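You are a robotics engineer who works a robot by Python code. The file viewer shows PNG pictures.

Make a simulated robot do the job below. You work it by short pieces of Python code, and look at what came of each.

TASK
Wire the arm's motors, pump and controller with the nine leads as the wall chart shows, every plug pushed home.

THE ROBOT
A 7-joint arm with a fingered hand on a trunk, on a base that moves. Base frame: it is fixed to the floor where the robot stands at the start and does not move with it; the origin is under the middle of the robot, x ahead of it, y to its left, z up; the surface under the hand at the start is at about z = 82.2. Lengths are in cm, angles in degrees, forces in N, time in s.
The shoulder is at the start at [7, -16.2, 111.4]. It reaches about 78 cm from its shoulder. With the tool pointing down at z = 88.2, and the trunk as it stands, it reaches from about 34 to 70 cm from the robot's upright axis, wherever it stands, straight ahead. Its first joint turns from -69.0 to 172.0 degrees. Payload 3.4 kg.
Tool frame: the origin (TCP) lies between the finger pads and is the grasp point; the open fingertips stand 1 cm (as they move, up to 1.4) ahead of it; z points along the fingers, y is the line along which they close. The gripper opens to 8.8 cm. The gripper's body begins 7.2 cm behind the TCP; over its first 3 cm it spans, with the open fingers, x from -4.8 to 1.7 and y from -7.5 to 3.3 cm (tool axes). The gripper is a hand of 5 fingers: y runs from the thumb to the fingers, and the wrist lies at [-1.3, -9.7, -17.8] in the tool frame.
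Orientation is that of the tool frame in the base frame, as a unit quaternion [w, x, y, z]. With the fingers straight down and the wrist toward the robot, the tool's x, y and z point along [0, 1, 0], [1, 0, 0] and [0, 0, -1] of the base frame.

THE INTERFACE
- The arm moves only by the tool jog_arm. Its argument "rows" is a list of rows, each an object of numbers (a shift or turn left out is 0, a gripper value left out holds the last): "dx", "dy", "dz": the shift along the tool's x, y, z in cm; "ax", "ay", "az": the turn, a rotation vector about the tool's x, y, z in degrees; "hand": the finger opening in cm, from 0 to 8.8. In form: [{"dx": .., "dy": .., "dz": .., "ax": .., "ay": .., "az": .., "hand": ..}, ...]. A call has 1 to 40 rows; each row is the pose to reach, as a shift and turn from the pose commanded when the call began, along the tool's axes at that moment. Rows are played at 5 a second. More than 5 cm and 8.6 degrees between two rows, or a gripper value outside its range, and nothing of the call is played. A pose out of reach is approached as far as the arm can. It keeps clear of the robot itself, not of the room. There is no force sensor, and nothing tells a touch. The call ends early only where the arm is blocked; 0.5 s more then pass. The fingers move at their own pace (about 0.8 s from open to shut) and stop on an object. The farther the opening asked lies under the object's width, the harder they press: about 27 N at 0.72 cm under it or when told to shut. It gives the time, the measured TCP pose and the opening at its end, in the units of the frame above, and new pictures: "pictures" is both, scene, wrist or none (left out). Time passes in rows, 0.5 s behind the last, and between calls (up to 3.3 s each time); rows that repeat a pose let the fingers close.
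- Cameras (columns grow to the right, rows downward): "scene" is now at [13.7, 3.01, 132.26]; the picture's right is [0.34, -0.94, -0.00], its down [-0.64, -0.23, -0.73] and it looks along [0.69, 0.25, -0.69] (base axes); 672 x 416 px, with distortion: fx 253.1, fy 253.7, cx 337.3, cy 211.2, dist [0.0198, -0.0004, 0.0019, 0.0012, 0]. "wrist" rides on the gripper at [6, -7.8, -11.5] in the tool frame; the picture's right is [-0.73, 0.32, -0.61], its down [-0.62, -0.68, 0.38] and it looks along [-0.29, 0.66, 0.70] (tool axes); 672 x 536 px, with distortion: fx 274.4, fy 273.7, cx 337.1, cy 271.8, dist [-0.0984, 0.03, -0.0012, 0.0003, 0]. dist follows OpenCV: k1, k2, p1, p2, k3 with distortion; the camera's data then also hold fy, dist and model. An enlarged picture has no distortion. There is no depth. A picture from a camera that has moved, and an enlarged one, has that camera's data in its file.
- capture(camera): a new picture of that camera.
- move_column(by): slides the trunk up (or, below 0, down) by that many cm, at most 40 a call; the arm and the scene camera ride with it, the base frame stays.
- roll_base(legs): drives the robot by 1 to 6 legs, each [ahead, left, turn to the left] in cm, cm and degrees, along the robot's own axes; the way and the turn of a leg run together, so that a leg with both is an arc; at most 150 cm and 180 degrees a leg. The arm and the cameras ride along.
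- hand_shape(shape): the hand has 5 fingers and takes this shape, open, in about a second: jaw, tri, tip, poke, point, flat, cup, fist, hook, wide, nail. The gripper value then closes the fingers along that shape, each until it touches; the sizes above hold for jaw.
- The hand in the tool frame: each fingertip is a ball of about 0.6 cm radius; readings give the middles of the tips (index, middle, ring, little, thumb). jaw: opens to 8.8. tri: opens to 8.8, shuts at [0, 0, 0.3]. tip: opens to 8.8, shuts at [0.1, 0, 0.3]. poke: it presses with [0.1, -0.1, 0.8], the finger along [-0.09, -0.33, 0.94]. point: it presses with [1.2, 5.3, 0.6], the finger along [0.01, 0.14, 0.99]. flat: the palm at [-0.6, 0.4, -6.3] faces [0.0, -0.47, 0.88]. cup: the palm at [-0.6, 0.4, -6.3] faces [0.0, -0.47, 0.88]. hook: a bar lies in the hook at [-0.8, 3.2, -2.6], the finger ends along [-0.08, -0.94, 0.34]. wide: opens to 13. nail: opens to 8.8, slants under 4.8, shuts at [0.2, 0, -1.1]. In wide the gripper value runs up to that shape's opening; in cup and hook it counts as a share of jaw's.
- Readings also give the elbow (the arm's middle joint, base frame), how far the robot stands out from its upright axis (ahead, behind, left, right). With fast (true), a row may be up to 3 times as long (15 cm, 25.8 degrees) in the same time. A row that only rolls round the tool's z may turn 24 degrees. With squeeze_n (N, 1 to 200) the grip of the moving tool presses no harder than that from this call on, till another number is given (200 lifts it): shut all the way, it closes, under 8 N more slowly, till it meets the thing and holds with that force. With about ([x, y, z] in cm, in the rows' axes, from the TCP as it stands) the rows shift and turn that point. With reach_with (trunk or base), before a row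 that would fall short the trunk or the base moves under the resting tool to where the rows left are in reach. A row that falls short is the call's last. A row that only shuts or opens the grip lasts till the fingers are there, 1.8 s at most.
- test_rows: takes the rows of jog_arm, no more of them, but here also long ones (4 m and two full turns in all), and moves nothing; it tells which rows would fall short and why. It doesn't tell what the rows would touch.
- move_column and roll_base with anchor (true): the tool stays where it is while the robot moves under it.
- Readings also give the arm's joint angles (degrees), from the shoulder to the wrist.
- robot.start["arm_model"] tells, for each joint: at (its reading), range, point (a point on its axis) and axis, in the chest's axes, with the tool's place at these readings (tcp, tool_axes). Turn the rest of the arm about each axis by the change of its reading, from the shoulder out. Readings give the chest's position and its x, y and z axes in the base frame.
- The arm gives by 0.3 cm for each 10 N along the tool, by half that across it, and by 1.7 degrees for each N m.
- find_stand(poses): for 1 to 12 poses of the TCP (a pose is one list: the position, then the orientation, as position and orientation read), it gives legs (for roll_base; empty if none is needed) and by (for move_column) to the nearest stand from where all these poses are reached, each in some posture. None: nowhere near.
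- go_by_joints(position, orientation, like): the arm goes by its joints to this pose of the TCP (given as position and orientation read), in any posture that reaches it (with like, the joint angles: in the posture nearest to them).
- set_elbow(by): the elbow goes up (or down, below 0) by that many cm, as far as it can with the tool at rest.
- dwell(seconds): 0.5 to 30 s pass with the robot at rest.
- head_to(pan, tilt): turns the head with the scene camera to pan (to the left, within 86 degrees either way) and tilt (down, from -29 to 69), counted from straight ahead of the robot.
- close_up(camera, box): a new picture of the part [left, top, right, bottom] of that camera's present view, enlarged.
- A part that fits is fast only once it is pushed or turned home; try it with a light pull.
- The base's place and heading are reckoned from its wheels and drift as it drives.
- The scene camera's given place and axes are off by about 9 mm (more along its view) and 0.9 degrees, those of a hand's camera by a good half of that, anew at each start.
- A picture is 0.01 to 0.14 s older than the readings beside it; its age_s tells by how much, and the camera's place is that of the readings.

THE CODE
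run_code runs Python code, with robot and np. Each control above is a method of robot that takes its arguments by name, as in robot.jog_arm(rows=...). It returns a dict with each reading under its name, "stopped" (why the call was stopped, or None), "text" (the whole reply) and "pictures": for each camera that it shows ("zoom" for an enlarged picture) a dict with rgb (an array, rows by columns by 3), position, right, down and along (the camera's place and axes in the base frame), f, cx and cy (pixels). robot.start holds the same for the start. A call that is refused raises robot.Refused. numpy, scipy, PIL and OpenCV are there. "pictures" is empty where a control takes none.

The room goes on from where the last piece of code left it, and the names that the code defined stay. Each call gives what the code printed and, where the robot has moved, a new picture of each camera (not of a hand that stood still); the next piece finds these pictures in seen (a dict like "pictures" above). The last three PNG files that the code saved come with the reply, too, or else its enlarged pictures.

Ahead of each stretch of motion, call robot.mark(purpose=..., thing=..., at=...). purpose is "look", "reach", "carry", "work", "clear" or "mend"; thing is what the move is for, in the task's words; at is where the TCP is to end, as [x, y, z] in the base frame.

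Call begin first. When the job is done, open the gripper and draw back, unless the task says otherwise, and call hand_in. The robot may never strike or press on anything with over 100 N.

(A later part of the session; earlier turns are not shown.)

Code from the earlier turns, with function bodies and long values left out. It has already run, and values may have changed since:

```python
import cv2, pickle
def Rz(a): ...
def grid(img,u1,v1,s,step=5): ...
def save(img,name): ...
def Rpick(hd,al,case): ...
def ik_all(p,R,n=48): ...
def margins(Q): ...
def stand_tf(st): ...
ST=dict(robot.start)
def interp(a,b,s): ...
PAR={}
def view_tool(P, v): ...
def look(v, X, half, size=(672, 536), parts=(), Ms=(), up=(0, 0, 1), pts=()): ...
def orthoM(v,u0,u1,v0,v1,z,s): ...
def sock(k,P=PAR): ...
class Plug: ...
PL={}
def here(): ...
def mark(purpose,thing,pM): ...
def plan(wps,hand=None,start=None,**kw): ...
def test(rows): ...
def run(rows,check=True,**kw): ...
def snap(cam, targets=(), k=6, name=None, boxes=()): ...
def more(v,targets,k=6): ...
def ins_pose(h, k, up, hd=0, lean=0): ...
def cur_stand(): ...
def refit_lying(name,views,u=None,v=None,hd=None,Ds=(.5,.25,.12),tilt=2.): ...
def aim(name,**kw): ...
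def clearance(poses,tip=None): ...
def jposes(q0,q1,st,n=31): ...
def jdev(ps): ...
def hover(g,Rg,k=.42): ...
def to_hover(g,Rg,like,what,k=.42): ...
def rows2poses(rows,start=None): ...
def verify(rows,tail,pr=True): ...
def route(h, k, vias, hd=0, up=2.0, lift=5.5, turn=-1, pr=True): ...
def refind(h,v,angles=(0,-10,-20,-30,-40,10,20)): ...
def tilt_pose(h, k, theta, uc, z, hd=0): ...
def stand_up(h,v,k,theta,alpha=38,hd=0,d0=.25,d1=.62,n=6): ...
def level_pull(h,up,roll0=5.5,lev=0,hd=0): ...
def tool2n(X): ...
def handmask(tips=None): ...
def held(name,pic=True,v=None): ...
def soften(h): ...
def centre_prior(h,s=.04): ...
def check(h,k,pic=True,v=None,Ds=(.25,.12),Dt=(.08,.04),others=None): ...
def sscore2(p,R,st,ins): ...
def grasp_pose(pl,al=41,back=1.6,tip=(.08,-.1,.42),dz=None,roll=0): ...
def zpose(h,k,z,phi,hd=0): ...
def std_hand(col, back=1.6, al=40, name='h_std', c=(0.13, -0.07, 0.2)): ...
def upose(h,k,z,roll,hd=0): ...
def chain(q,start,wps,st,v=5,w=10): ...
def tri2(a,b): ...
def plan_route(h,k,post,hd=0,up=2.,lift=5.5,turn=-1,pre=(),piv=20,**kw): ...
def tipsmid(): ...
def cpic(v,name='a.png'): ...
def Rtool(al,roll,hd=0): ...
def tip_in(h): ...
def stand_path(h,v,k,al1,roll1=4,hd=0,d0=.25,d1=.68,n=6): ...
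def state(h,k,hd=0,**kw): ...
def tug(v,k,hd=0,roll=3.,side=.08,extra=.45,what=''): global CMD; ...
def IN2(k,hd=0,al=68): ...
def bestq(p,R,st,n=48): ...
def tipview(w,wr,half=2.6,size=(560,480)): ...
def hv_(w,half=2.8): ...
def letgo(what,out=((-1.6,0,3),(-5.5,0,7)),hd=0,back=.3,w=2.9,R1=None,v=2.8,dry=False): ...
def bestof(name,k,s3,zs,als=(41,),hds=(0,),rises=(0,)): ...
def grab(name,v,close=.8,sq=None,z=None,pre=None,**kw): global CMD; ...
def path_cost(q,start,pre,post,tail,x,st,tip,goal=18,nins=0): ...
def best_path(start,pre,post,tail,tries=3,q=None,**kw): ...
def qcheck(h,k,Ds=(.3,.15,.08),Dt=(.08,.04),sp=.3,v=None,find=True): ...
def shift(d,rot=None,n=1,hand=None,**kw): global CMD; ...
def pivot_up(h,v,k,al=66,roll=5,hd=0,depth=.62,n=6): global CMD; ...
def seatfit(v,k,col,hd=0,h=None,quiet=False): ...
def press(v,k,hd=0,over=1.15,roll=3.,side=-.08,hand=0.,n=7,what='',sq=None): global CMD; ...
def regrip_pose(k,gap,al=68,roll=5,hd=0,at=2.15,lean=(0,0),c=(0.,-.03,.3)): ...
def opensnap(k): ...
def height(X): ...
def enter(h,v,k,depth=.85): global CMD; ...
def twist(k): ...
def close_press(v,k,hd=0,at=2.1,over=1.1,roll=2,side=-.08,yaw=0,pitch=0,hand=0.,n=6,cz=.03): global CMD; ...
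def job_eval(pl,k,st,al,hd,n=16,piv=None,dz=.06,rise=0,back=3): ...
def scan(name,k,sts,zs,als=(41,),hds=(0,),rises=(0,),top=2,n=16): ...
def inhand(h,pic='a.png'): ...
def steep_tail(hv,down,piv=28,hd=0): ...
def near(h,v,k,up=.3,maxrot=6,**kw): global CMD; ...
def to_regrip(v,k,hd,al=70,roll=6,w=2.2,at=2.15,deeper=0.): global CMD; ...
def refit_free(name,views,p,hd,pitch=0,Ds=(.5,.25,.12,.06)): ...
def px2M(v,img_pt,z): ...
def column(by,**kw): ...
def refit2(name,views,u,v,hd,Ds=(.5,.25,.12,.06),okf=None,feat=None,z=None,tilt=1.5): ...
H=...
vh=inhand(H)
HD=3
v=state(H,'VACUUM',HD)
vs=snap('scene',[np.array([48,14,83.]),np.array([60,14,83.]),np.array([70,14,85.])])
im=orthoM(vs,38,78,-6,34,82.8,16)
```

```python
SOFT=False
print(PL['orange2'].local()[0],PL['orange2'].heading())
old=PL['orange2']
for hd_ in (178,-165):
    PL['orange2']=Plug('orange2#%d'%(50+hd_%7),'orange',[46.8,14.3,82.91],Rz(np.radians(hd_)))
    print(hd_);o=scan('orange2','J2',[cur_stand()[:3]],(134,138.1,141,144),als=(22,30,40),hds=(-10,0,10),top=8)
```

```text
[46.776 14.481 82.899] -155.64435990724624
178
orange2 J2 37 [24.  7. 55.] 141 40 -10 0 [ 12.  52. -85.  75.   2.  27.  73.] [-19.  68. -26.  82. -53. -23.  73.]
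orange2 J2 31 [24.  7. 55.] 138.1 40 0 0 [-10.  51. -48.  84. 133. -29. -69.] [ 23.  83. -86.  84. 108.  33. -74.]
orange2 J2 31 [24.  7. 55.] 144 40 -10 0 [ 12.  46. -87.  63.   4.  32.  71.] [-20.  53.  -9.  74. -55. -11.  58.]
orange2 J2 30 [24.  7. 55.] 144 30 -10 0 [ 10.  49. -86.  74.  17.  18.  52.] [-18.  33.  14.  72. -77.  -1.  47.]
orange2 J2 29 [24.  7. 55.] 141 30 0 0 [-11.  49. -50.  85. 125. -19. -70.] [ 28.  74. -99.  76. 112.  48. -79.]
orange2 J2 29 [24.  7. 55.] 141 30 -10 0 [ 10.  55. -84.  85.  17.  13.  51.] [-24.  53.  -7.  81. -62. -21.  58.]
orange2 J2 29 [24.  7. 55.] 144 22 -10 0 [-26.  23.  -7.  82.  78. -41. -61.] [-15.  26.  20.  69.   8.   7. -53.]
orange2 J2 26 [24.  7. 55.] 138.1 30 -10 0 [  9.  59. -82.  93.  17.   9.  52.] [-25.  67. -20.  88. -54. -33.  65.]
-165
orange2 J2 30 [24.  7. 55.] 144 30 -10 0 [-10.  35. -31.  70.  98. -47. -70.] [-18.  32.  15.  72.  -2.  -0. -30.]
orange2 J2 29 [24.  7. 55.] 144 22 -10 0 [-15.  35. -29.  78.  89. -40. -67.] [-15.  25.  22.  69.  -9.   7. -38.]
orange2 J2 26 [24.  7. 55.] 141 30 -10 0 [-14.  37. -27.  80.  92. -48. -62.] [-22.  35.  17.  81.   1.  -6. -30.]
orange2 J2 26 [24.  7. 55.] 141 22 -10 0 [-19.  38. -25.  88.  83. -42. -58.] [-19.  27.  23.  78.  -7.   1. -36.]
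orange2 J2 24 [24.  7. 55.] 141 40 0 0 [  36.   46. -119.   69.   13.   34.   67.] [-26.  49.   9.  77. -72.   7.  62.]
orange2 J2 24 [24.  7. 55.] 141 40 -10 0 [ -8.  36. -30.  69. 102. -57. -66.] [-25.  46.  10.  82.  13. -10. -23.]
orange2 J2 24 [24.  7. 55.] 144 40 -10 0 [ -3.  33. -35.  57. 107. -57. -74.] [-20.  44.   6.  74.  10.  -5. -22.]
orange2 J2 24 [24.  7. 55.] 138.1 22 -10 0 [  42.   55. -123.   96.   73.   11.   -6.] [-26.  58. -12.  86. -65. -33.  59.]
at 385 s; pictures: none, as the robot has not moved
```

```python
letgo('white plug in VACUUM',out=((-1.3,.3,2.8),(-6,.5,6)),hd=HD,w=2.9)
t,R=here();mark('clear','white plug in VACUUM',t+[0,0,3]);column(141-cur_stand()[3])
PL['orange2']=Plug('orange2#60','orange',[46.9,14.2,82.91],Rz(np.radians(180)))
g,Rg=grasp_pose(PL['orange2'],al=40,back=1.7,tip=(.08,-.06,.3));g[2]=83.2
p=hover(g,Rg,.33);st=cur_stand();Rs,o=stand_tf(st);Q,E=ik_all(Rs.T@(p-o),Rs.T@Rg,144);print(p)
for like in ([12,52,-85,75,2,27,73],[0,52,-65,75,2,27,73],[30,52,-110,75,2,27,73],[-10,51,-48,84,133,-29,-69]):
    i=np.abs(Q-like).sum(1).argmin();ps=jposes(np.array(ST['joint angles']),Q[i],st);c=clearance(ps);print(Q[i].round(),margins(Q[i:i+1]).round(),'clear',c.min().round(1),'dev,len,sink',np.round(jdev(ps),1),[x[0].round().tolist() for x in ps[::max(1,len(ps)//6)]])
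```

```text
margin 51.0 [ 50.  50. -91.  93.  13. -29.  46.] every row is in reach
t 387.4 M [67.701 38.319 94.03 ] w 3.15 q [51.6, 50.0, -92.3, 93.4, 12.7, -29.0, 47.1] chest z 138.25 tips [0.0, 2.14, 0.21] [0.02, -2.13, 0.17]
t 388.5 M [67.898 38.384 96.72 ] w 3.15 q [52.4, 50.1, -93.4, 93.6, 12.4, -28.8, 47.9] chest z 140.79 tips [0.0, 2.14, 0.21] [0.02, -2.13, 0.17]
[49.777 11.686 87.98 ]
[ 12.  63. -85.  88.  -1.  25.  76.] [56.] clear 2.9 dev,len,sink [ 3.8 34.5  0.5] [[68.0, 38.0, 97.0], [65.0, 35.0, 94.0], [62.0, 31.0, 91.0], [59.0, 27.0, 89.0], [56.0, 22.0, 88.0], [53.0, 17.0, 87.0], [50.0, 12.0, 88.0]]
[ 12.  63. -85.  88.  -1.  25.  76.] [56.] clear 2.9 dev,len,sink [ 3.8 34.5  0.5] [[68.0, 38.0, 97.0], [65.0, 35.0, 94.0], [62.0, 31.0, 91.0], [59.0, 27.0, 89.0], [56.0, 22.0, 88.0], [53.0, 17.0, 87.0], [50.0, 12.0, 88.0]]
[ 15.  63. -90.  88.   5.  25.  71.] [56.] clear 2.8 dev,len,sink [ 3.8 34.5  0.6] [[68.0, 38.0, 97.0], [65.0, 35.0, 93.0], [62.0, 31.0, 91.0], [59.0, 26.0, 89.0], [56.0, 22.0, 88.0], [53.0, 17.0, 87.0], [50.0, 12.0, 88.0]]
[-14.  56. -45.  88. 134. -31. -71.] [30.] clear 1.9 dev,len,sink [ 4.5 35.5  1.5] [[68.0, 38.0, 97.0], [64.0, 32.0, 92.0], [60.0, 26.0, 88.0], [56.0, 21.0, 87.0], [52.0, 17.0, 86.0], [50.0, 14.0, 87.0], [50.0, 12.0, 88.0]]
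at 388 s; pictures: scene, wrist
```

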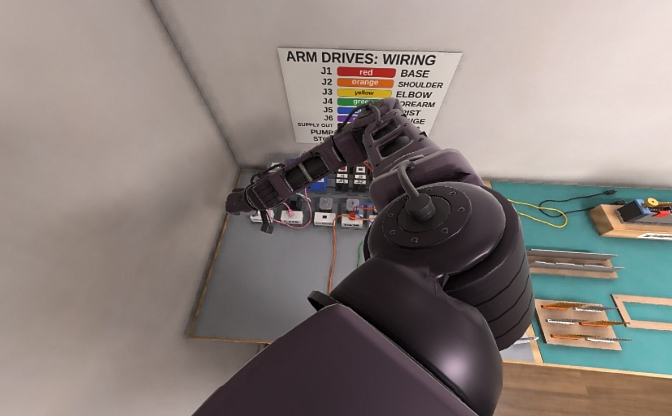

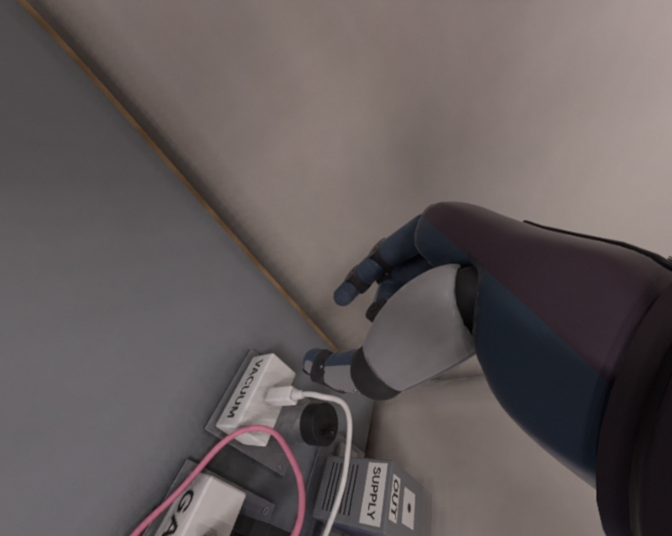

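```python
to_hover(g,Rg,[12,63,-85,88,-1,25,76],'orange lead plug for J2',k=.33);CMD=(p,Rg)
va=aim('orange2')
```

```text
[ 12.  63. -85.  88.  -1.  25.  76.] clear 2.9 dev,len,sink [ 3.8 34.5  0.5]
t 390.9 M [49.704 11.673 87.97 ] w 3.15 q [11.4, 62.7, -84.4, 88.2, -1.4, 24.4, 75.9] chest z 140.74 tips [0.0, 2.14, 0.21] [0.02, -2.13, 0.17]
orange2 at [46.916 13.669 82.917] heading -177.4 pitch -0.0 roll 0.2 n 64 med 0.09 in 1.00
at 391 s; pictures: scene, wrist, a.png
```

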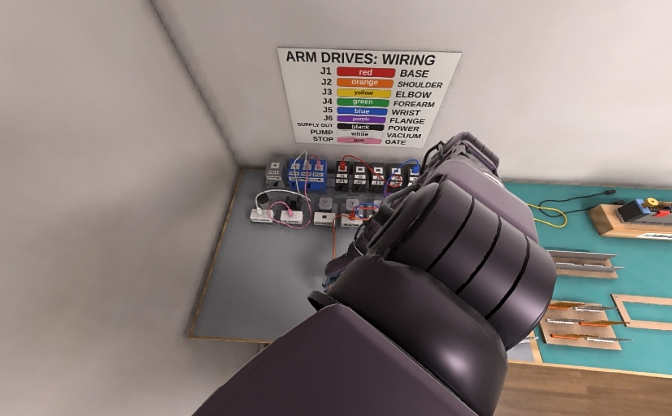

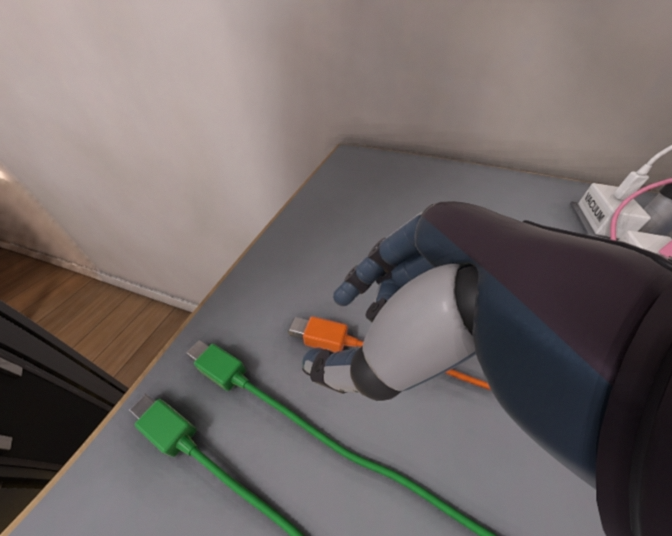

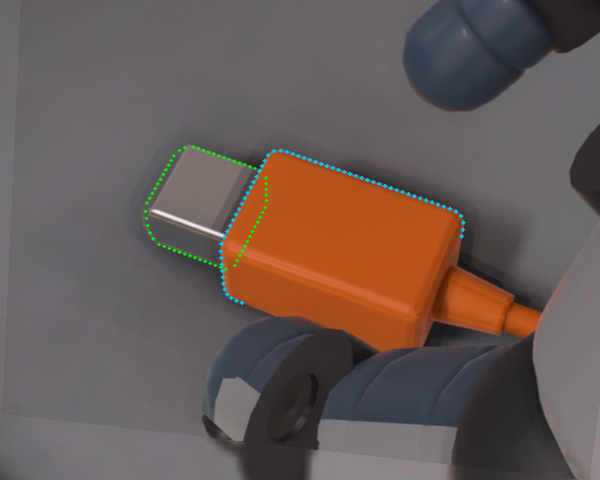

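```python
more(va,[np.array([41.5,9.5,83]),np.array([41.5,5.2,83])],k=4)
for n in ('green1','green2'):
    pl=PL[n];p_=pl.local()[0];refit_lying(n,[va],u=p_[0],v=p_[1],hd=pl.heading())
vs=snap('scene',[sock('J2')+[0,0,3],sock('J2')+[-10,0,0],sock('J4')+[0,0,3],sock('BASE')+[0,0,3]])
save(look(vs,sock('J2')+[-6,-1,0],16,(900,760),pts=[sock('J2')+[0,0,z] for z in (0,3,6,9)]),'a.png')
print(vh['pics'][0].keys() if isinstance(vh['pics'][0],dict) else type(vh['pics'][0]),len(vh['pics']))
save(look(vh,sock('J2')+[-3,2,2],16,(700,600),pts=[sock('J2')+[0,0,z] for z in (0,3,6,9)]),'b.png')
```

```text
green1 at [41.185  9.383 82.903] heading 169.0 pitch 0.2 roll -0.3 n 96 med 0.11 in 1.00
green2 at [40.344  5.062 82.912] heading 168.8 pitch 0.3 roll -0.2 n 97 med 0.12 in 1.00
dict_keys(['position', 'right', 'down', 'along', 'f', 'cx', 'cy', 'fy', 'dist', 'model', 'age_s', 'rgb']) 2
at 391 s; pictures: a.png, b.png
```

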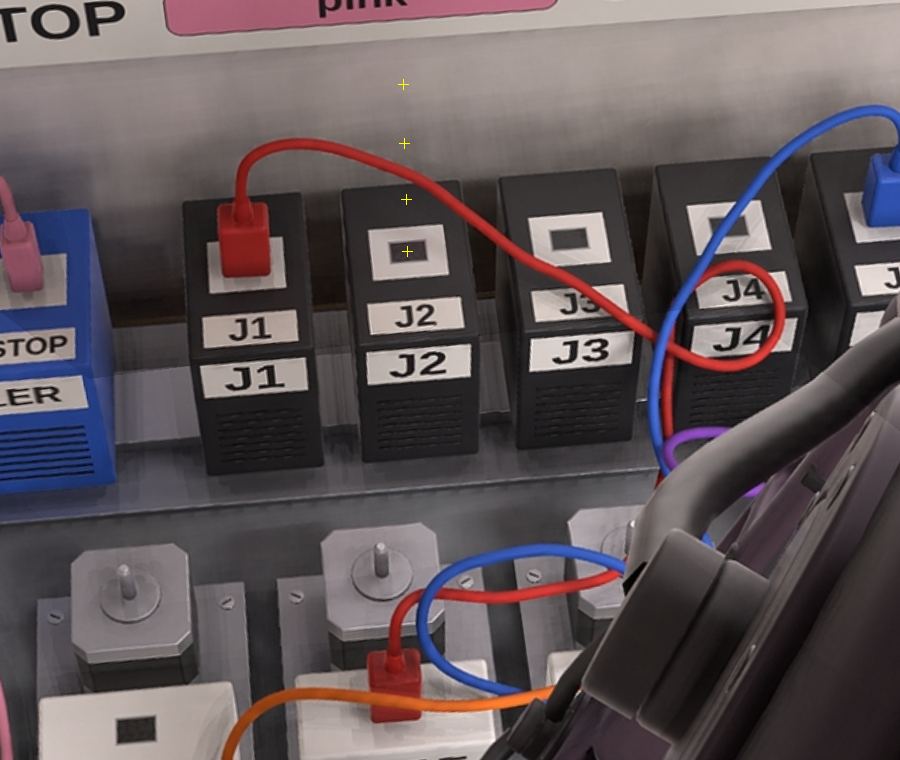

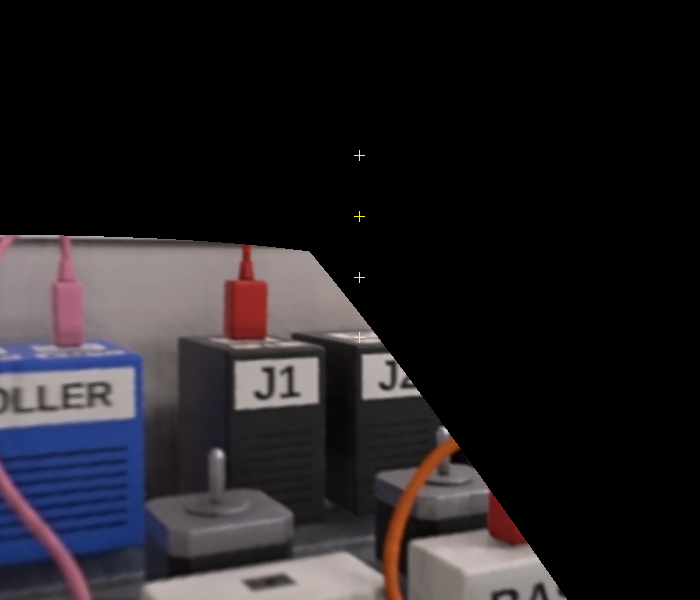

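```python
mark('reach','orange lead plug for J2',g)
g,Rg=grab('orange2',va,close=.7,sq=17,z=83.2,al=40,back=1.7,tip=(.08,-.06,.3))
H,vh=held('orange2');p_,Rp=H.local();print('fingers',Rp.T@(tipsmid()-p_))
```

```text
t 393.7 M [48.719 13.72  83.08 ] w 1.73 q [14.5, 52.0, -87.5, 73.7, -4.1, 28.8, 77.7] chest z 140.74 tips [0.08, 1.24, 0.24] [0.04, -1.36, 0.26]
in hand: pinch [ 0.129 -0.104  0.305] tip [ 2.371 -0.159  2.063] axis [ 0.787 -0.019  0.617] alpha 38.1 wide [-0.015 -1.    -0.012] sd [0.011 0.016 0.024 0.972 0.573 0.696]
w165_ n 53 med 0.08 in 1.00 vn [0. 0. 0. 0. 0. 0.]
fingers [-1.689 -0.042  0.001]
at 394 s; pictures: scene, wrist, a.png
```

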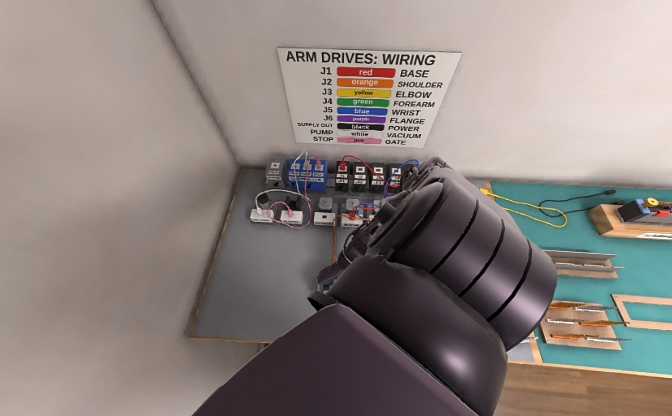

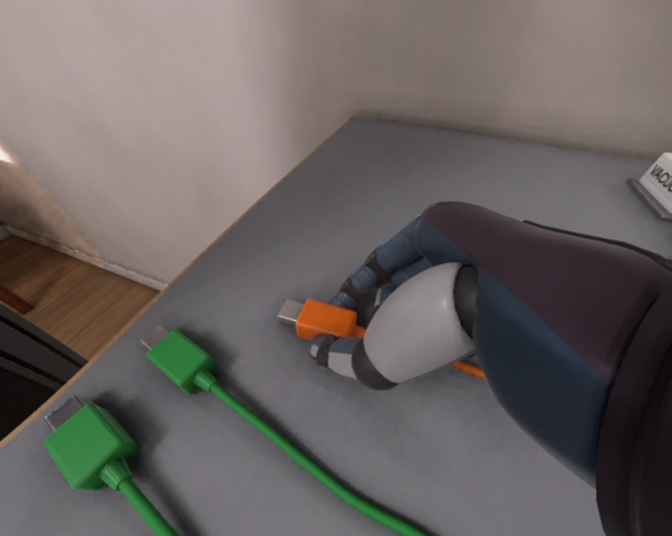

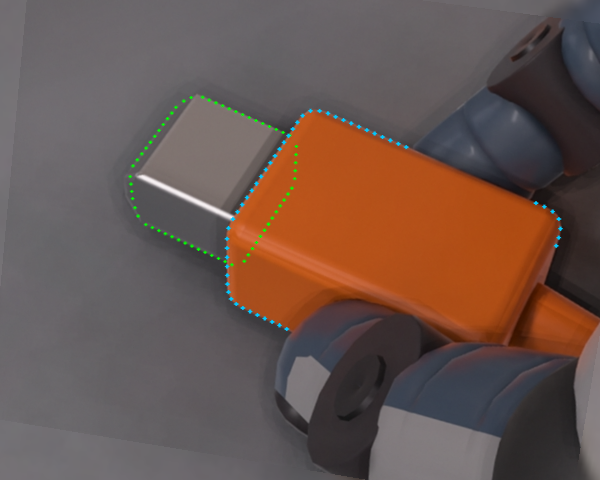

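```python
HD=0
hv=ins_pose(H,'J2',1.6,HD,lean=1);hi=(hv[0]+[.4,0,5.6],hv[1]);tail=[interp(hi,hv,.5),hv]+steep_tail(hv,4.1,30,HD)
t,R=here();print(hv[0])
b=best_path((t,R),[(t+[.5,-.5,4],R)],[(hi[0]+[-7,-1.5,1.2],hi[1]),hi],tail,tip=tip_in(H),nins=3,tries=3)
rows=plan(b[4],v=3.2,w=7);ok=verify(rows,tail);print(len(rows))
```

```text
[89.694  6.399 95.974]
12.6 16 3.2 [-37.  60.  11.  87.  -5.  -2.   8.] [[49.0, 13.0, 87.0], [57.0, 14.0, 90.0], [71.0, 12.0, 95.0], [83.0, 5.0, 103.0], [90.0, 6.0, 102.0]]
11.7 17 3.3 [ -9.  85. -49.  87. 108.  30. -76.] [[49.0, 13.0, 87.0], [63.0, 12.0, 95.0], [71.0, 9.0, 99.0], [83.0, 5.0, 103.0], [90.0, 6.0, 102.0]]
11.9 31 3.3 [-11.  85. -47.  87. 108.  29. -77.] [[49.0, 13.0, 87.0], [60.0, 6.0, 93.0], [71.0, 4.0, 100.0], [83.0, 5.0, 103.0], [90.0, 6.0, 102.0]]
   [ 15.  54. -87.  77.  -4.  28.  78.]
   [ 20.  68. -88.  91.  -8.  24.  77.]
   [ 19.  79. -81.  95.  -7.  23.  65.]
   [ -4.  86. -62. 100.  41.  23.   7.]
   [-11.  91. -62. 103.  80.  35. -38.]
   [-10.  93. -62. 105. 106.  42. -70.]
   [ -6.  88. -57.  94. 113.  36. -80.]
   [ -1.  75. -56.  76.  98.  29. -71.]
   [ 28.  68. -89.  46.  33.  36.  23.]
end [ -3.  85. -55.  87. 108.  30. -76.] margin 31.0 max step 12.0
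every row is in reach
21
at 394 s; pictures: scene, wrist
```

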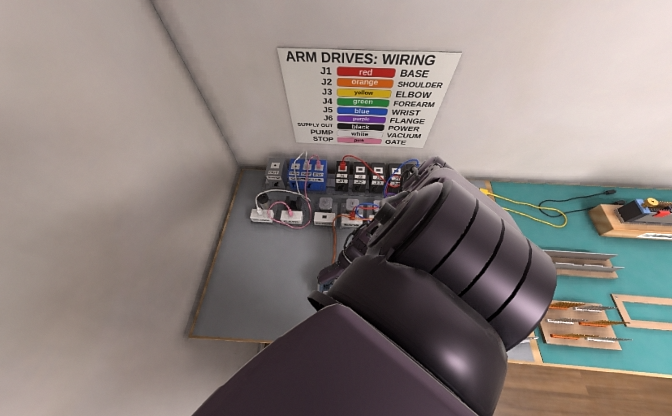

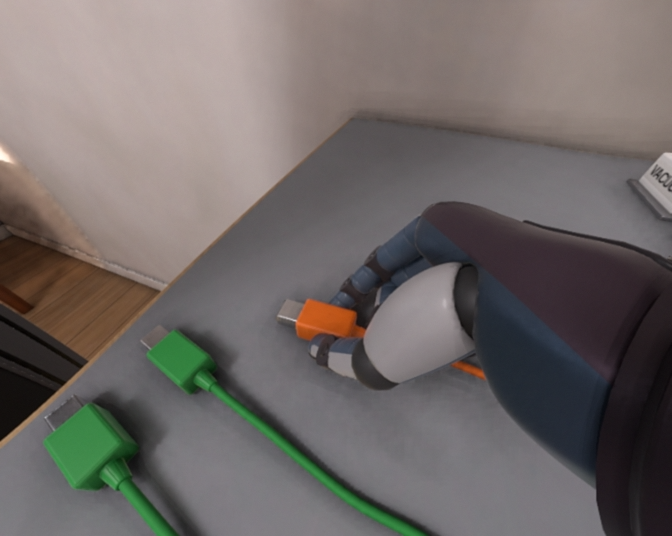

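```python
w=list(b[4]);w[1]=(np.array([60.5,7.,94.]),w[1][1]);w[2]=(np.array([71,4.5,100.]),w[2][1])
rows=plan(w,v=3.2,w=7);ok=verify(rows,tail);print(clearance(rows2poses(rows),tip_in(H)).round(1))
if ok:
    mark('carry','orange lead to J2',hi[0]);run(rows);CMD=hi
    v=qcheck(H,'J2');cpic(v)
```

```text
[ 15.  54. -87.  77.  -4.  28.  78.]
   [ 14.  70. -84.  92.  -6.  24.  72.]
   [  2.  83. -71.  98.   9.  25.  44.]
   [-10.  91. -67. 101.  52.  34.  -6.]
   [-10.  94. -70. 103.  78.  43. -36.]
   [ -6.  94. -68. 105. 105.  44. -68.]
   [ -1.  88. -62.  94. 113.  36. -80.]
   [  2.  75. -61.  76.  99.  30. -71.]
   [ 29.  68. -92.  46.  34.  37.  22.]
end [  1.  86. -60.  87. 108.  31. -76.] margin 31.0 max step 9.0
every row is in reach
[-0.4  2.3  4.   5.4  6.9  8.1  9.2 10.2 10.6 11.8  7.5  6.5  7.1  7.6  8.   8.4  8.8  3.3  2.8  2.5  2.4]
t 398.4 M [ 90.218   6.632 101.84 ] w 1.51 q [1.0, 86.0, -59.3, 87.8, 108.1, 30.2, -76.2] chest z 140.79 tips [0.07, 1.27, 0.37] [-0.03, -1.29, 0.22]
good 82 of 87 alpha 33.0 fingers at [-1.74 -0.03 -0.01] w 1.51
tip - J2 [0.34  0.282 7.419] lean (tip towards u,v) deg [-6.  -1.7] twist -1.2
at 398 s; pictures: scene, wrist, a.png
```

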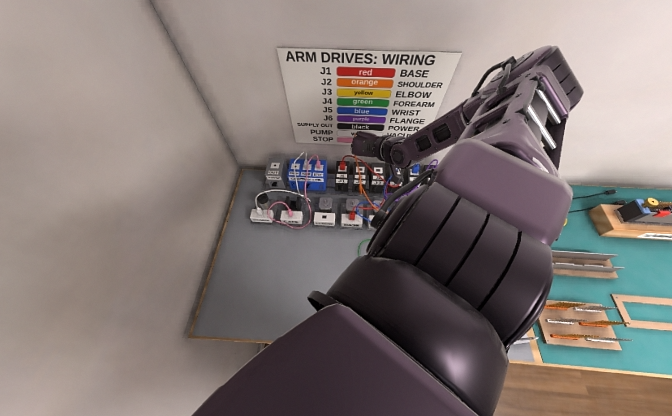

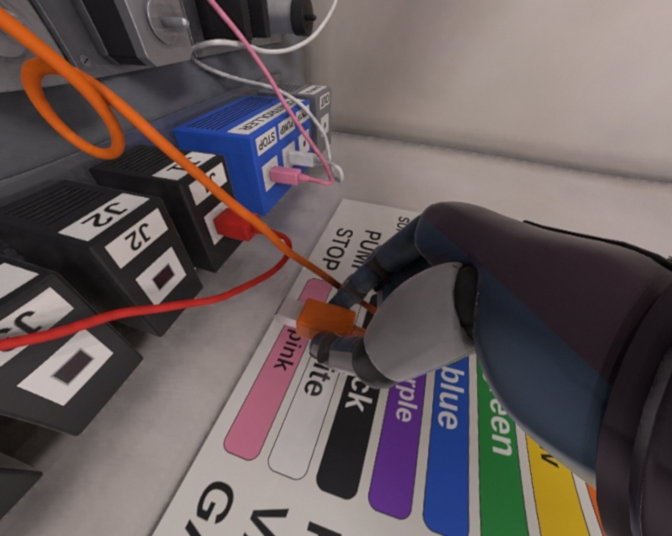

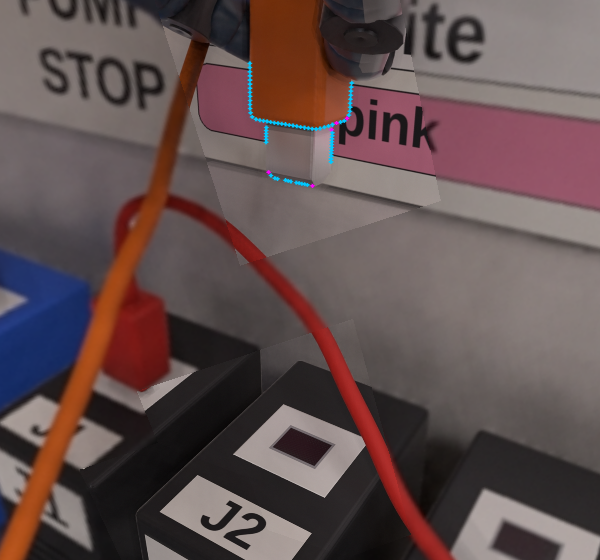

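```python
def colmask(im,col):
    hsv=cv2.cvtColor(np.ascontiguousarray(im).astype(np.uint8),cv2.COLOR_RGB2HSV).astype(int);h,s,V=hsv[...,0],hsv[...,1],hsv[...,2]
    rng={'red':(174,4),'orange':(6,17),'yellow':(19,35),'green':(50,85),'blue':(102,118),'purple':(125,148),'pink':(160,174)}[col]
    m=((h>=rng[0])|(h<=rng[1])) if rng[0]>rng[1] else (h>=rng[0])&(h<=rng[1])
    return m&(s>130)&(V>45)
def cord3d(views,col,u0,u1,v0,v1,z0,z1,s=8,dz=.15):
    P=[]
    for z in np.arange(z0,z1,dz):
        m=np.logical_and.reduce([colmask(np.array(orthoM(w,u0,u1,v0,v1,z,s)),col) for w in views]);r,c=np.nonzero(m)
        P.append(np.c_[u1-(r+.5)/s,v1-(c+.5)/s,np.full(len(r),z)])
    return np.concatenate(P)
more(v,[np.array([88,6,96.]),np.array([87,1,95.]),np.array([86,-3,93.])],k=3)
vs=snap('scene',[sock('J2')+[0,0,3],sock('J2')+[-10,0,0],sock('J4')+[0,0,3]])
save(look(vs,sock('J2')+[-5,0,2],14,(800,700),pts=[sock('J2')+[0,0,z] for z in (0,3,6,9)]),'b.png')
P=cord3d([v,vs],'red',82,94,-4,12,91.5,100)
for y in np.arange(-3,12,1.):
    m=abs(P[:,1]-y)<.3
    if m.any(): print(y,P[m].mean(0).round(1),P[m].std(0).round(2),m.sum())
```

```text
0.0 [86.4  0.  92.3] [0.45 0.14 0.58] 212
1.0 [86.9  1.  92.8] [0.63 0.14 0.83] 282
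2.0 [87.5  2.  92.9] [0.64 0.14 0.84] 299
3.0 [87.9  3.  93.7] [1.03 0.14 1.23] 324
4.0 [88.5  4.  94.5] [1.09 0.14 1.23] 334
5.0 [89.1  5.  95.2] [0.72 0.14 1.  ] 307
6.0 [88.7  6.  96.6] [1.56 0.14 1.77] 544
7.0 [90.   7.  95.9] [1.6  0.14 1.8 ] 649
8.0 [90.3  7.9 96.2] [2.   0.17 2.28] 34
9.0 [91.7  9.  95.2] [1.41 0.14 1.57] 526
10.0 [91.4 10.  95.9] [1.35 0.13 1.44] 183
11.0 [89.5 11.2 94.8] [0.52 0.1  1.3 ] 78
at 398 s; pictures: b.png
```

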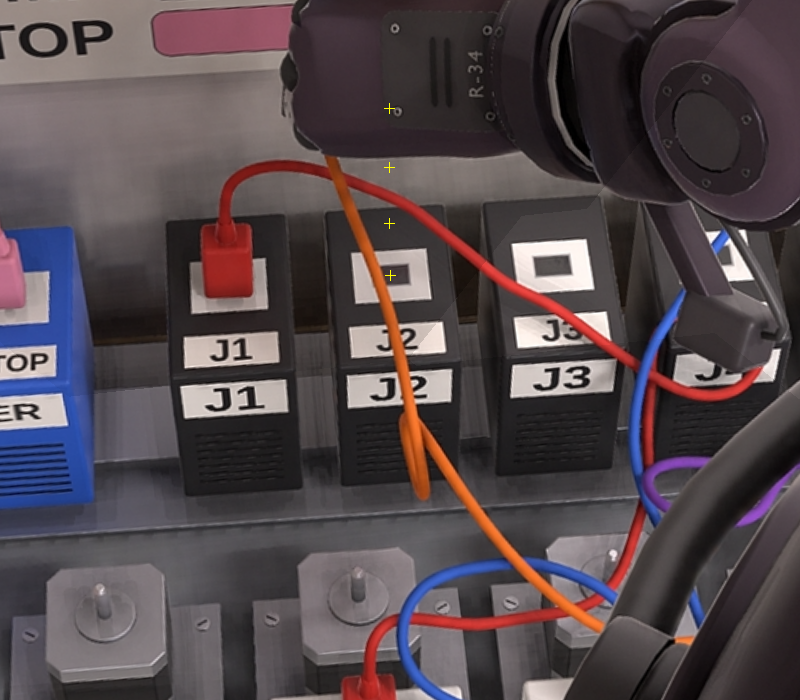

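```python
Rw=Rpick(88.1,40,'A');tw=np.array([54.59,28.322,87.91])
Cc=np.array([[-.73,.32,-.61],[-.62,-.68,.38],[-.29,.66,.70]]);U_,_,Vt=np.linalg.svd(Cc);Cc=U_@Vt
o_=tw+Rw@np.array([6,-7.8,-11.5]);K=np.array([[274.4,0,337.1],[0,273.7,271.8],[0,0,1]]);D_=np.array([-.0984,.03,-.0012,.0003,0])
def prj(X): 
    Xc=(np.atleast_2d(X)-o_)@Rw@Cc.T;return cv2.projectPoints(Xc,np.zeros(3),np.zeros(3),K,D_)[0][:,0]
print(o_,prj(np.array([sock('J1')+[0,0,2.8],sock('J1'),sock('STOP')+[0,0,2.8]])))
off=np.array([548,83])-prj(sock('J1')+[0,0,2.8])[0];print(off)
cur=np.array([(552,76),(560,60),(572,50),(585,47),(600,51),(615,62),(630,76),(645,91),(660,102),(671,108)],float)
cur=np.concatenate([np.linspace(a,b,20) for a,b in zip(cur[:-1],cur[1:])])
Ps=cord3d([vs],'red',82,94,-4,12,91.5,100);px=prj(Ps)+off
from scipy.spatial import cKDTree
d=cKDTree(cur).query(px)[0];Pk=Ps[d<1.5]
for y in np.arange(-3,12,1.):
    m=abs(Pk[:,1]-y)<.3
    if m.any(): print(y,Pk[m].mean(0).round(1),Pk[m].std(0).round(2),m.sum())
```

```text
[ 46.702  25.786 100.576] [[548.48   85.658]
 [536.9   111.167]
 [479.286  79.452]]
[-0.48  -2.658]
1.0 [86.8  1.  92.9] [0.18 0.13 0.07] 23
2.0 [87.2  2.  93.4] [0.19 0.13 0.07] 25
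3.0 [87.8  3.  93.9] [0.27 0.14 0.1 ] 37
4.0 [88.5  4.  94.5] [0.27 0.14 0.11] 38
5.0 [89.1  5.  95.1] [0.23 0.14 0.1 ] 31
6.0 [89.5  6.  95.7] [0.17 0.14 0.1 ] 25
7.0 [89.7  7.  96.3] [0.16 0.14 0.09] 22
8.0 [90.   7.8 96.7] [0.06 0.   0.08] 2
9.0 [90.   9.  97.2] [0.15 0.13 0.07] 24
10.0 [90.  10.  97.4] [0.14 0.14 0.  ] 16
11.0 [88.6 11.1 97.2] [2.06 0.14 0.71] 74
at 398 s; pictures: none, as the robot has not moved
```

```python
s=view_tool(PAR,v);hv=ins_pose(H,'J2',1.3,HD,lean=-1)
w=[(hv[0]+[1.9,0,5.],interp(s,hv,.6)[1]),(hv[0]+[2.,0,1.0],hv[1]),hv]
rows=plan(w,start=s,v=1.8,blend=.6);print(len(rows),test(rows))
mark('carry','orange lead to J2',hv[0]);run(rows);CMD=hv
v=qcheck(H,'J2');cpic(v)
```

```text
7 every row is in reach
t 400.5 M [89.548  6.387 95.57 ] w 1.42 q [-0.4, 71.9, -59.7, 73.1, 95.9, 38.8, -73.8] chest z 140.79 tips [-0.01, 1.16, 0.28] [-0.03, -1.29, 0.22]
w168_ n 266 med 0.28 in 0.97 vn [-0.093  0.02   0.061 -0.059  0.037 -0.004]
good 64 of 65 alpha 34.2 fingers at [-1.77  0.03  0.03] w 1.42
tip - J2 [0.029 0.174 1.272] lean (tip towards u,v) deg [2.  0.9] twist 0.9
at 400 s; pictures: scene, wrist, a.png
```

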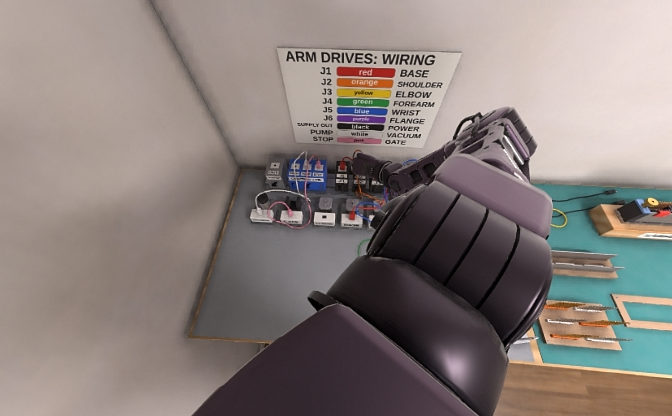

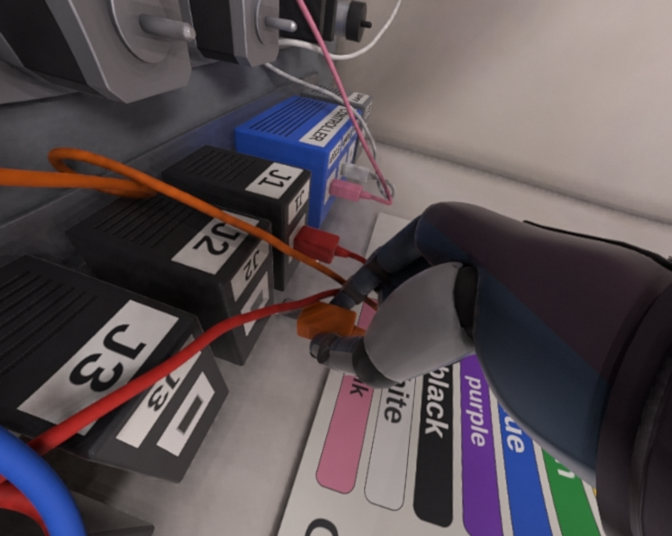

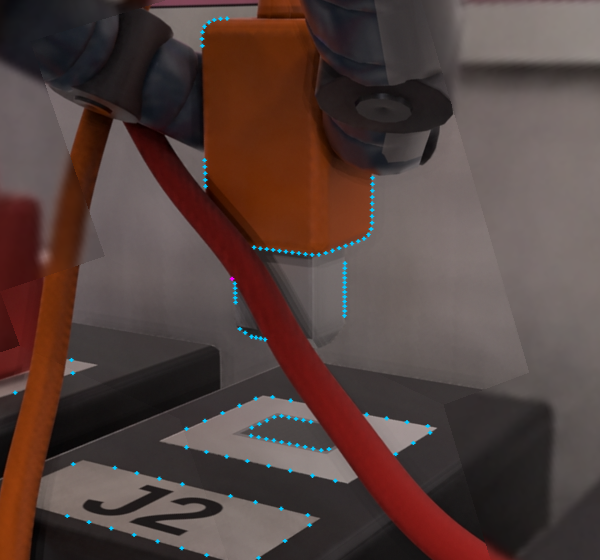

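```python
near(H,v,'J2',up=.33,maxrot=4)
v=qcheck(H,'J2');cpic(v)
vs=snap('scene',[sock('J2')]);save(look(vs,sock('J2')+[-1,0,1],6,(600,500),pts=[sock('J2')]),'b.png')
```

```text
t 401.3 M [89.632  6.288 94.69 ] w 1.42 q [0.3, 71.0, -59.8, 71.5, 95.7, 36.4, -72.8] chest z 140.79 tips [-0.01, 1.16, 0.28] [-0.03, -1.29, 0.22]
w169_ n 225 med 0.24 in 0.96 vn [-0.039  0.027  0.057 -0.076  0.017 -0.026]
good 67 of 71 alpha 33.9 fingers at [-1.77  0.03  0.02] w 1.42
tip - J2 [ 0.023 -0.067  0.363] lean (tip towards u,v) deg [-0. -0.] twist -0.7
at 401 s; pictures: scene, wrist, a.png, b.png
```

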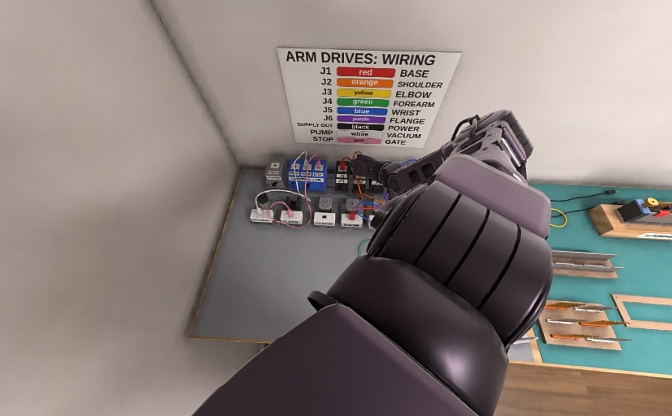

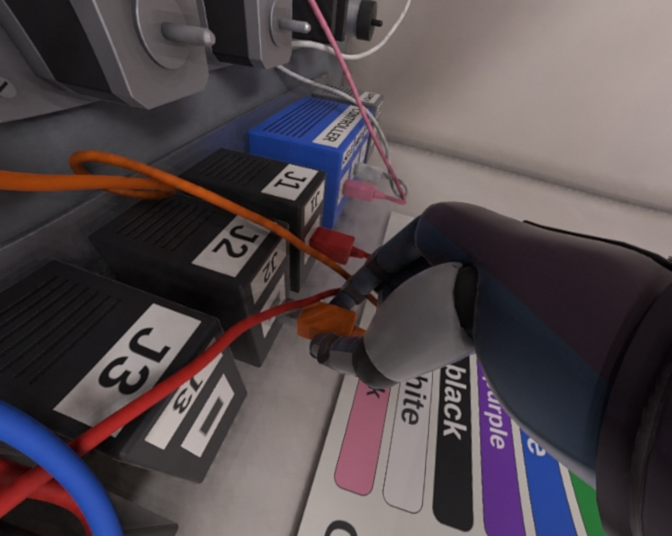

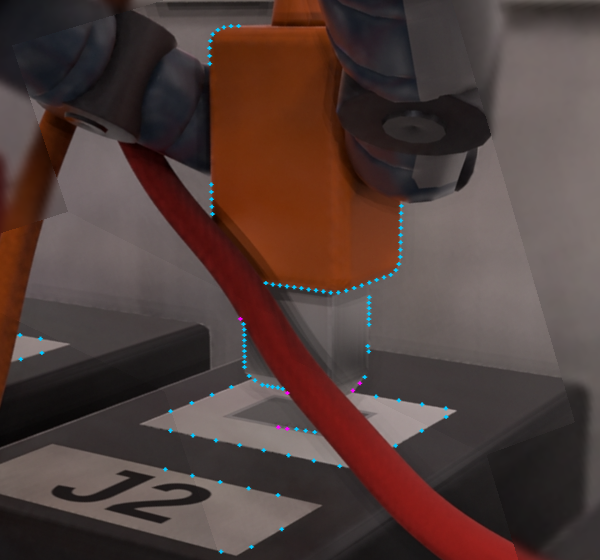

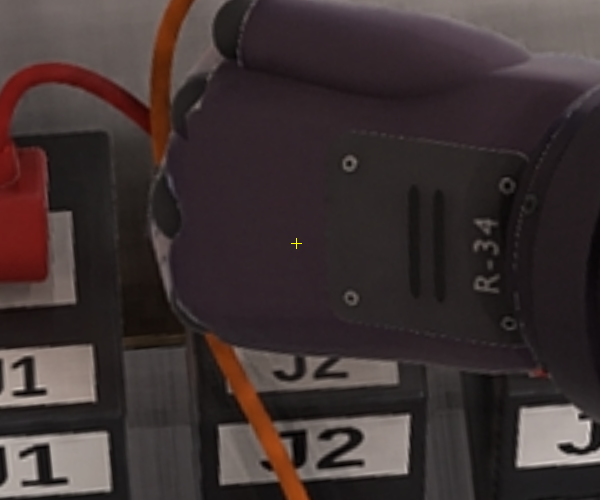

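```python
enter(H,v,'J2',.85)
v=state(H,'J2',HD)
```

```text
t 402.8 M [89.673  6.286 93.73 ] w 1.38 q [1.3, 68.5, -60.1, 68.0, 92.9, 36.2, -70.8] chest z 140.72 tips [0.17, 1.37, 0.34] [-0.1, -1.2, 0.2]
w171_ n 242 med 0.43 in 0.88 vn [-0.046  0.02  -0.13  -0.04   0.077 -0.004]
J2: gap 0.607 off [0.027 0.022] lean [-1.3 -2. ] points 47
fingers at [-1.58 -0.07  0.07] defl [0.03 0.02 0.07] w 1.38 [0.17, 1.37, 0.34] [-0.1, -1.2, 0.2]
at 403 s; pictures: scene, wrist, a.png
```

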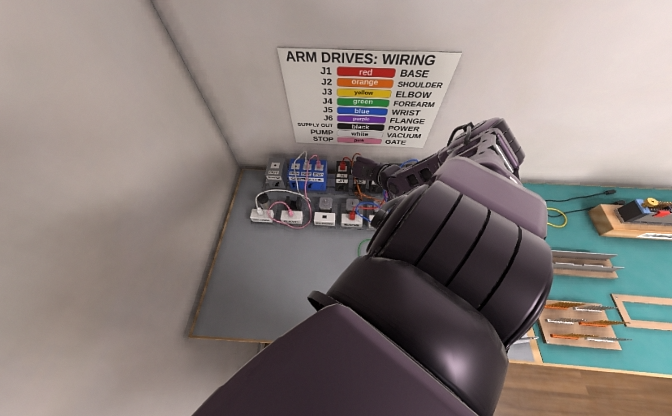

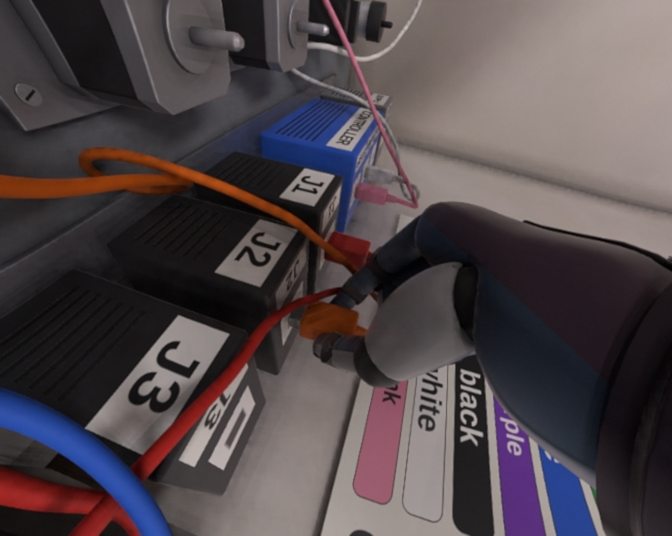

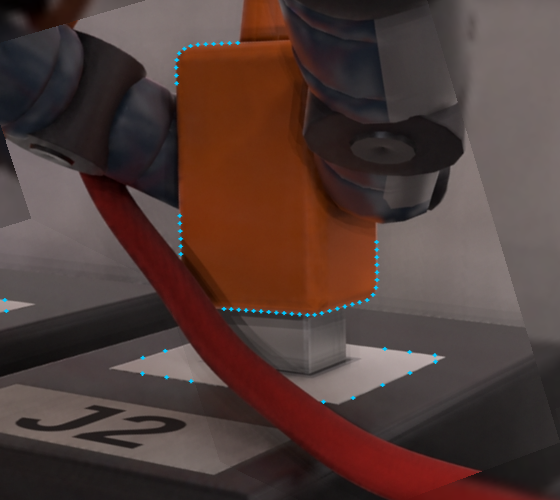

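```python
to_regrip(v,'J2',HD,w=2.7,deeper=.3)
v=state(H,'J2',HD,v=opensnap('J2'))
```

```text
t 406.3 M [89.709  6.505 94.16 ] w 2.67 q [31.7, 73.0, -91.6, 53.7, 30.7, 32.2, 24.8] chest z 140.78 tips [0.02, 1.83, 0.3] [-0.1, -1.98, 0.3]
w172_ n 317 med 0.43 in 0.90 vn [-0.047 -0.096 -0.018 -0.003 -0.06  -0.071]
J2: gap 0.613 off [0.092 0.037] lean [-5.2 -3.3] points 61
fingers at [-1.97  0.1   0.22] defl [ 0.04  0.04 -0.03] w 2.67 [0.02, 1.83, 0.3] [-0.1, -1.98, 0.3]
at 406 s; pictures: scene, wrist, a.png
```

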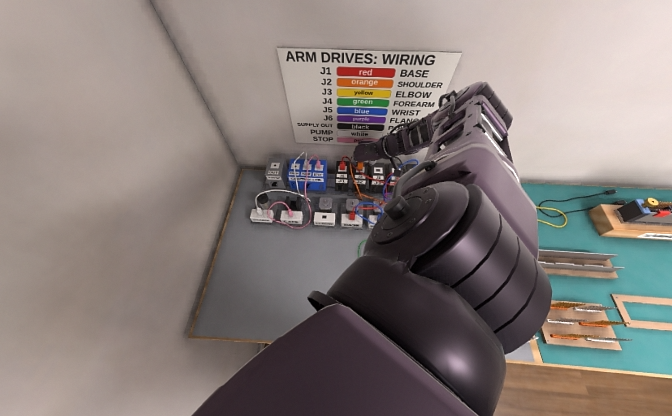

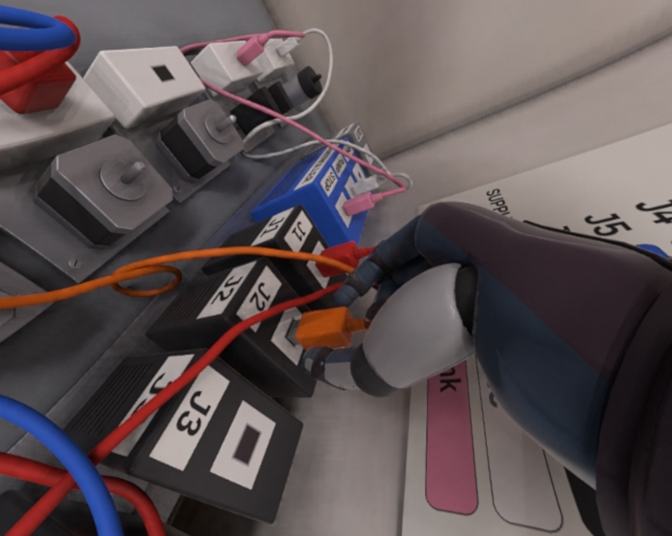

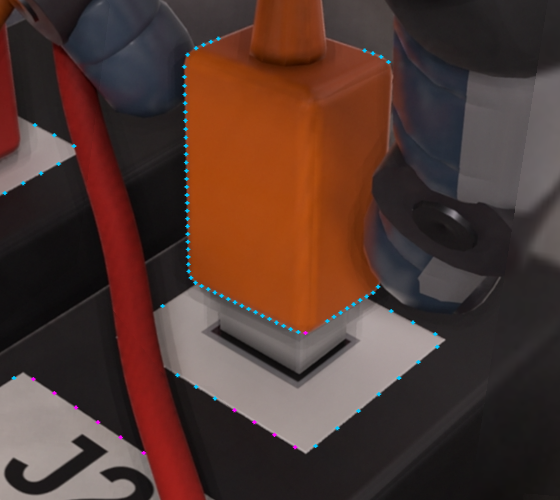

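```python
close_press(v,'J2',HD,over=1.2,side=-.1,cz=0)
v=state(H,'J2',HD)
```

```text
t 409.0 M [89.564  6.131 93.25 ] w 1.09 q [28.5, 69.5, -90.2, 46.7, 33.1, 37.9, 24.0] chest z 140.82 tips [-0.03, 1.37, 0.39] [-0.07, -0.98, 0.12]
w173_ n 309 med 0.40 in 0.90 vn [-0.068  0.008  0.012 -0.079 -0.003 -0.033]
J2: gap -0.046 off [0.032 0.02 ] lean [0.1 0.3] points 51
fingers at [-1.91  0.02  0.1 ] defl [-0.07 -0.16  0.9 ] w 1.09 [-0.03, 1.37, 0.39] [-0.07, -0.98, 0.12]
at 409 s; pictures: scene, wrist, a.png
```

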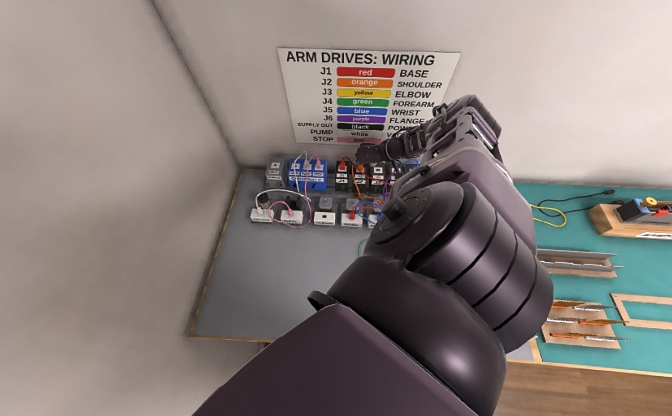

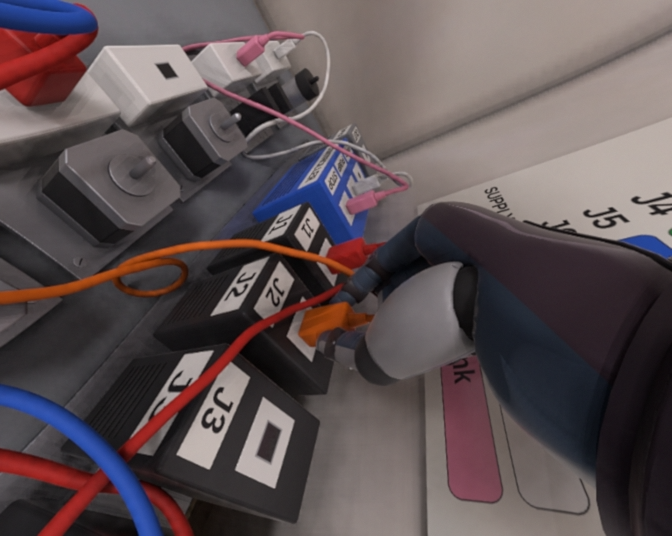

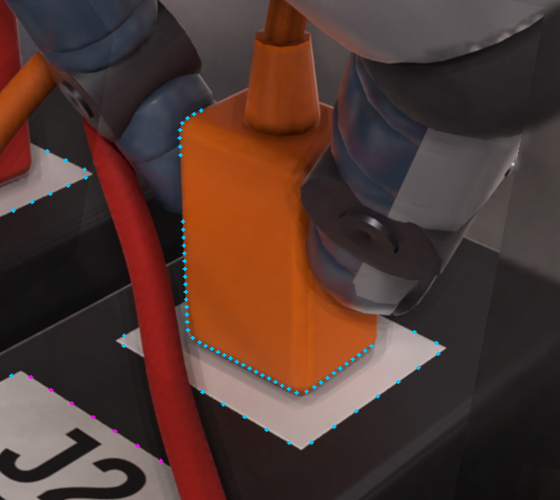

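```python
tug(v,'J2',HD,roll=2,side=.1,extra=.38,what='orange')
v=state(H,'J2',HD)
```

```text
t 410.2 M [89.717  6.053 93.56 ] w 1.05 q [30.6, 72.4, -90.9, 52.7, 30.8, 32.7, 24.2] chest z 140.76 tips [-0.03, 1.37, 0.39] [0.03, -0.97, 0.22]
w174_ n 314 med 0.38 in 0.88 vn [-0.046  0.009 -0.023 -0.012 -0.069 -0.005]
J2: gap 0.031 off [0.028 0.021] lean [-1.7 -1.1] points 54
fingers at [-2.08 -0.07  0.02] defl [ 0.1  -0.13 -0.25] w 1.05 [-0.03, 1.37, 0.39] [0.03, -0.97, 0.22]
at 410 s; pictures: scene, wrist, a.png
```

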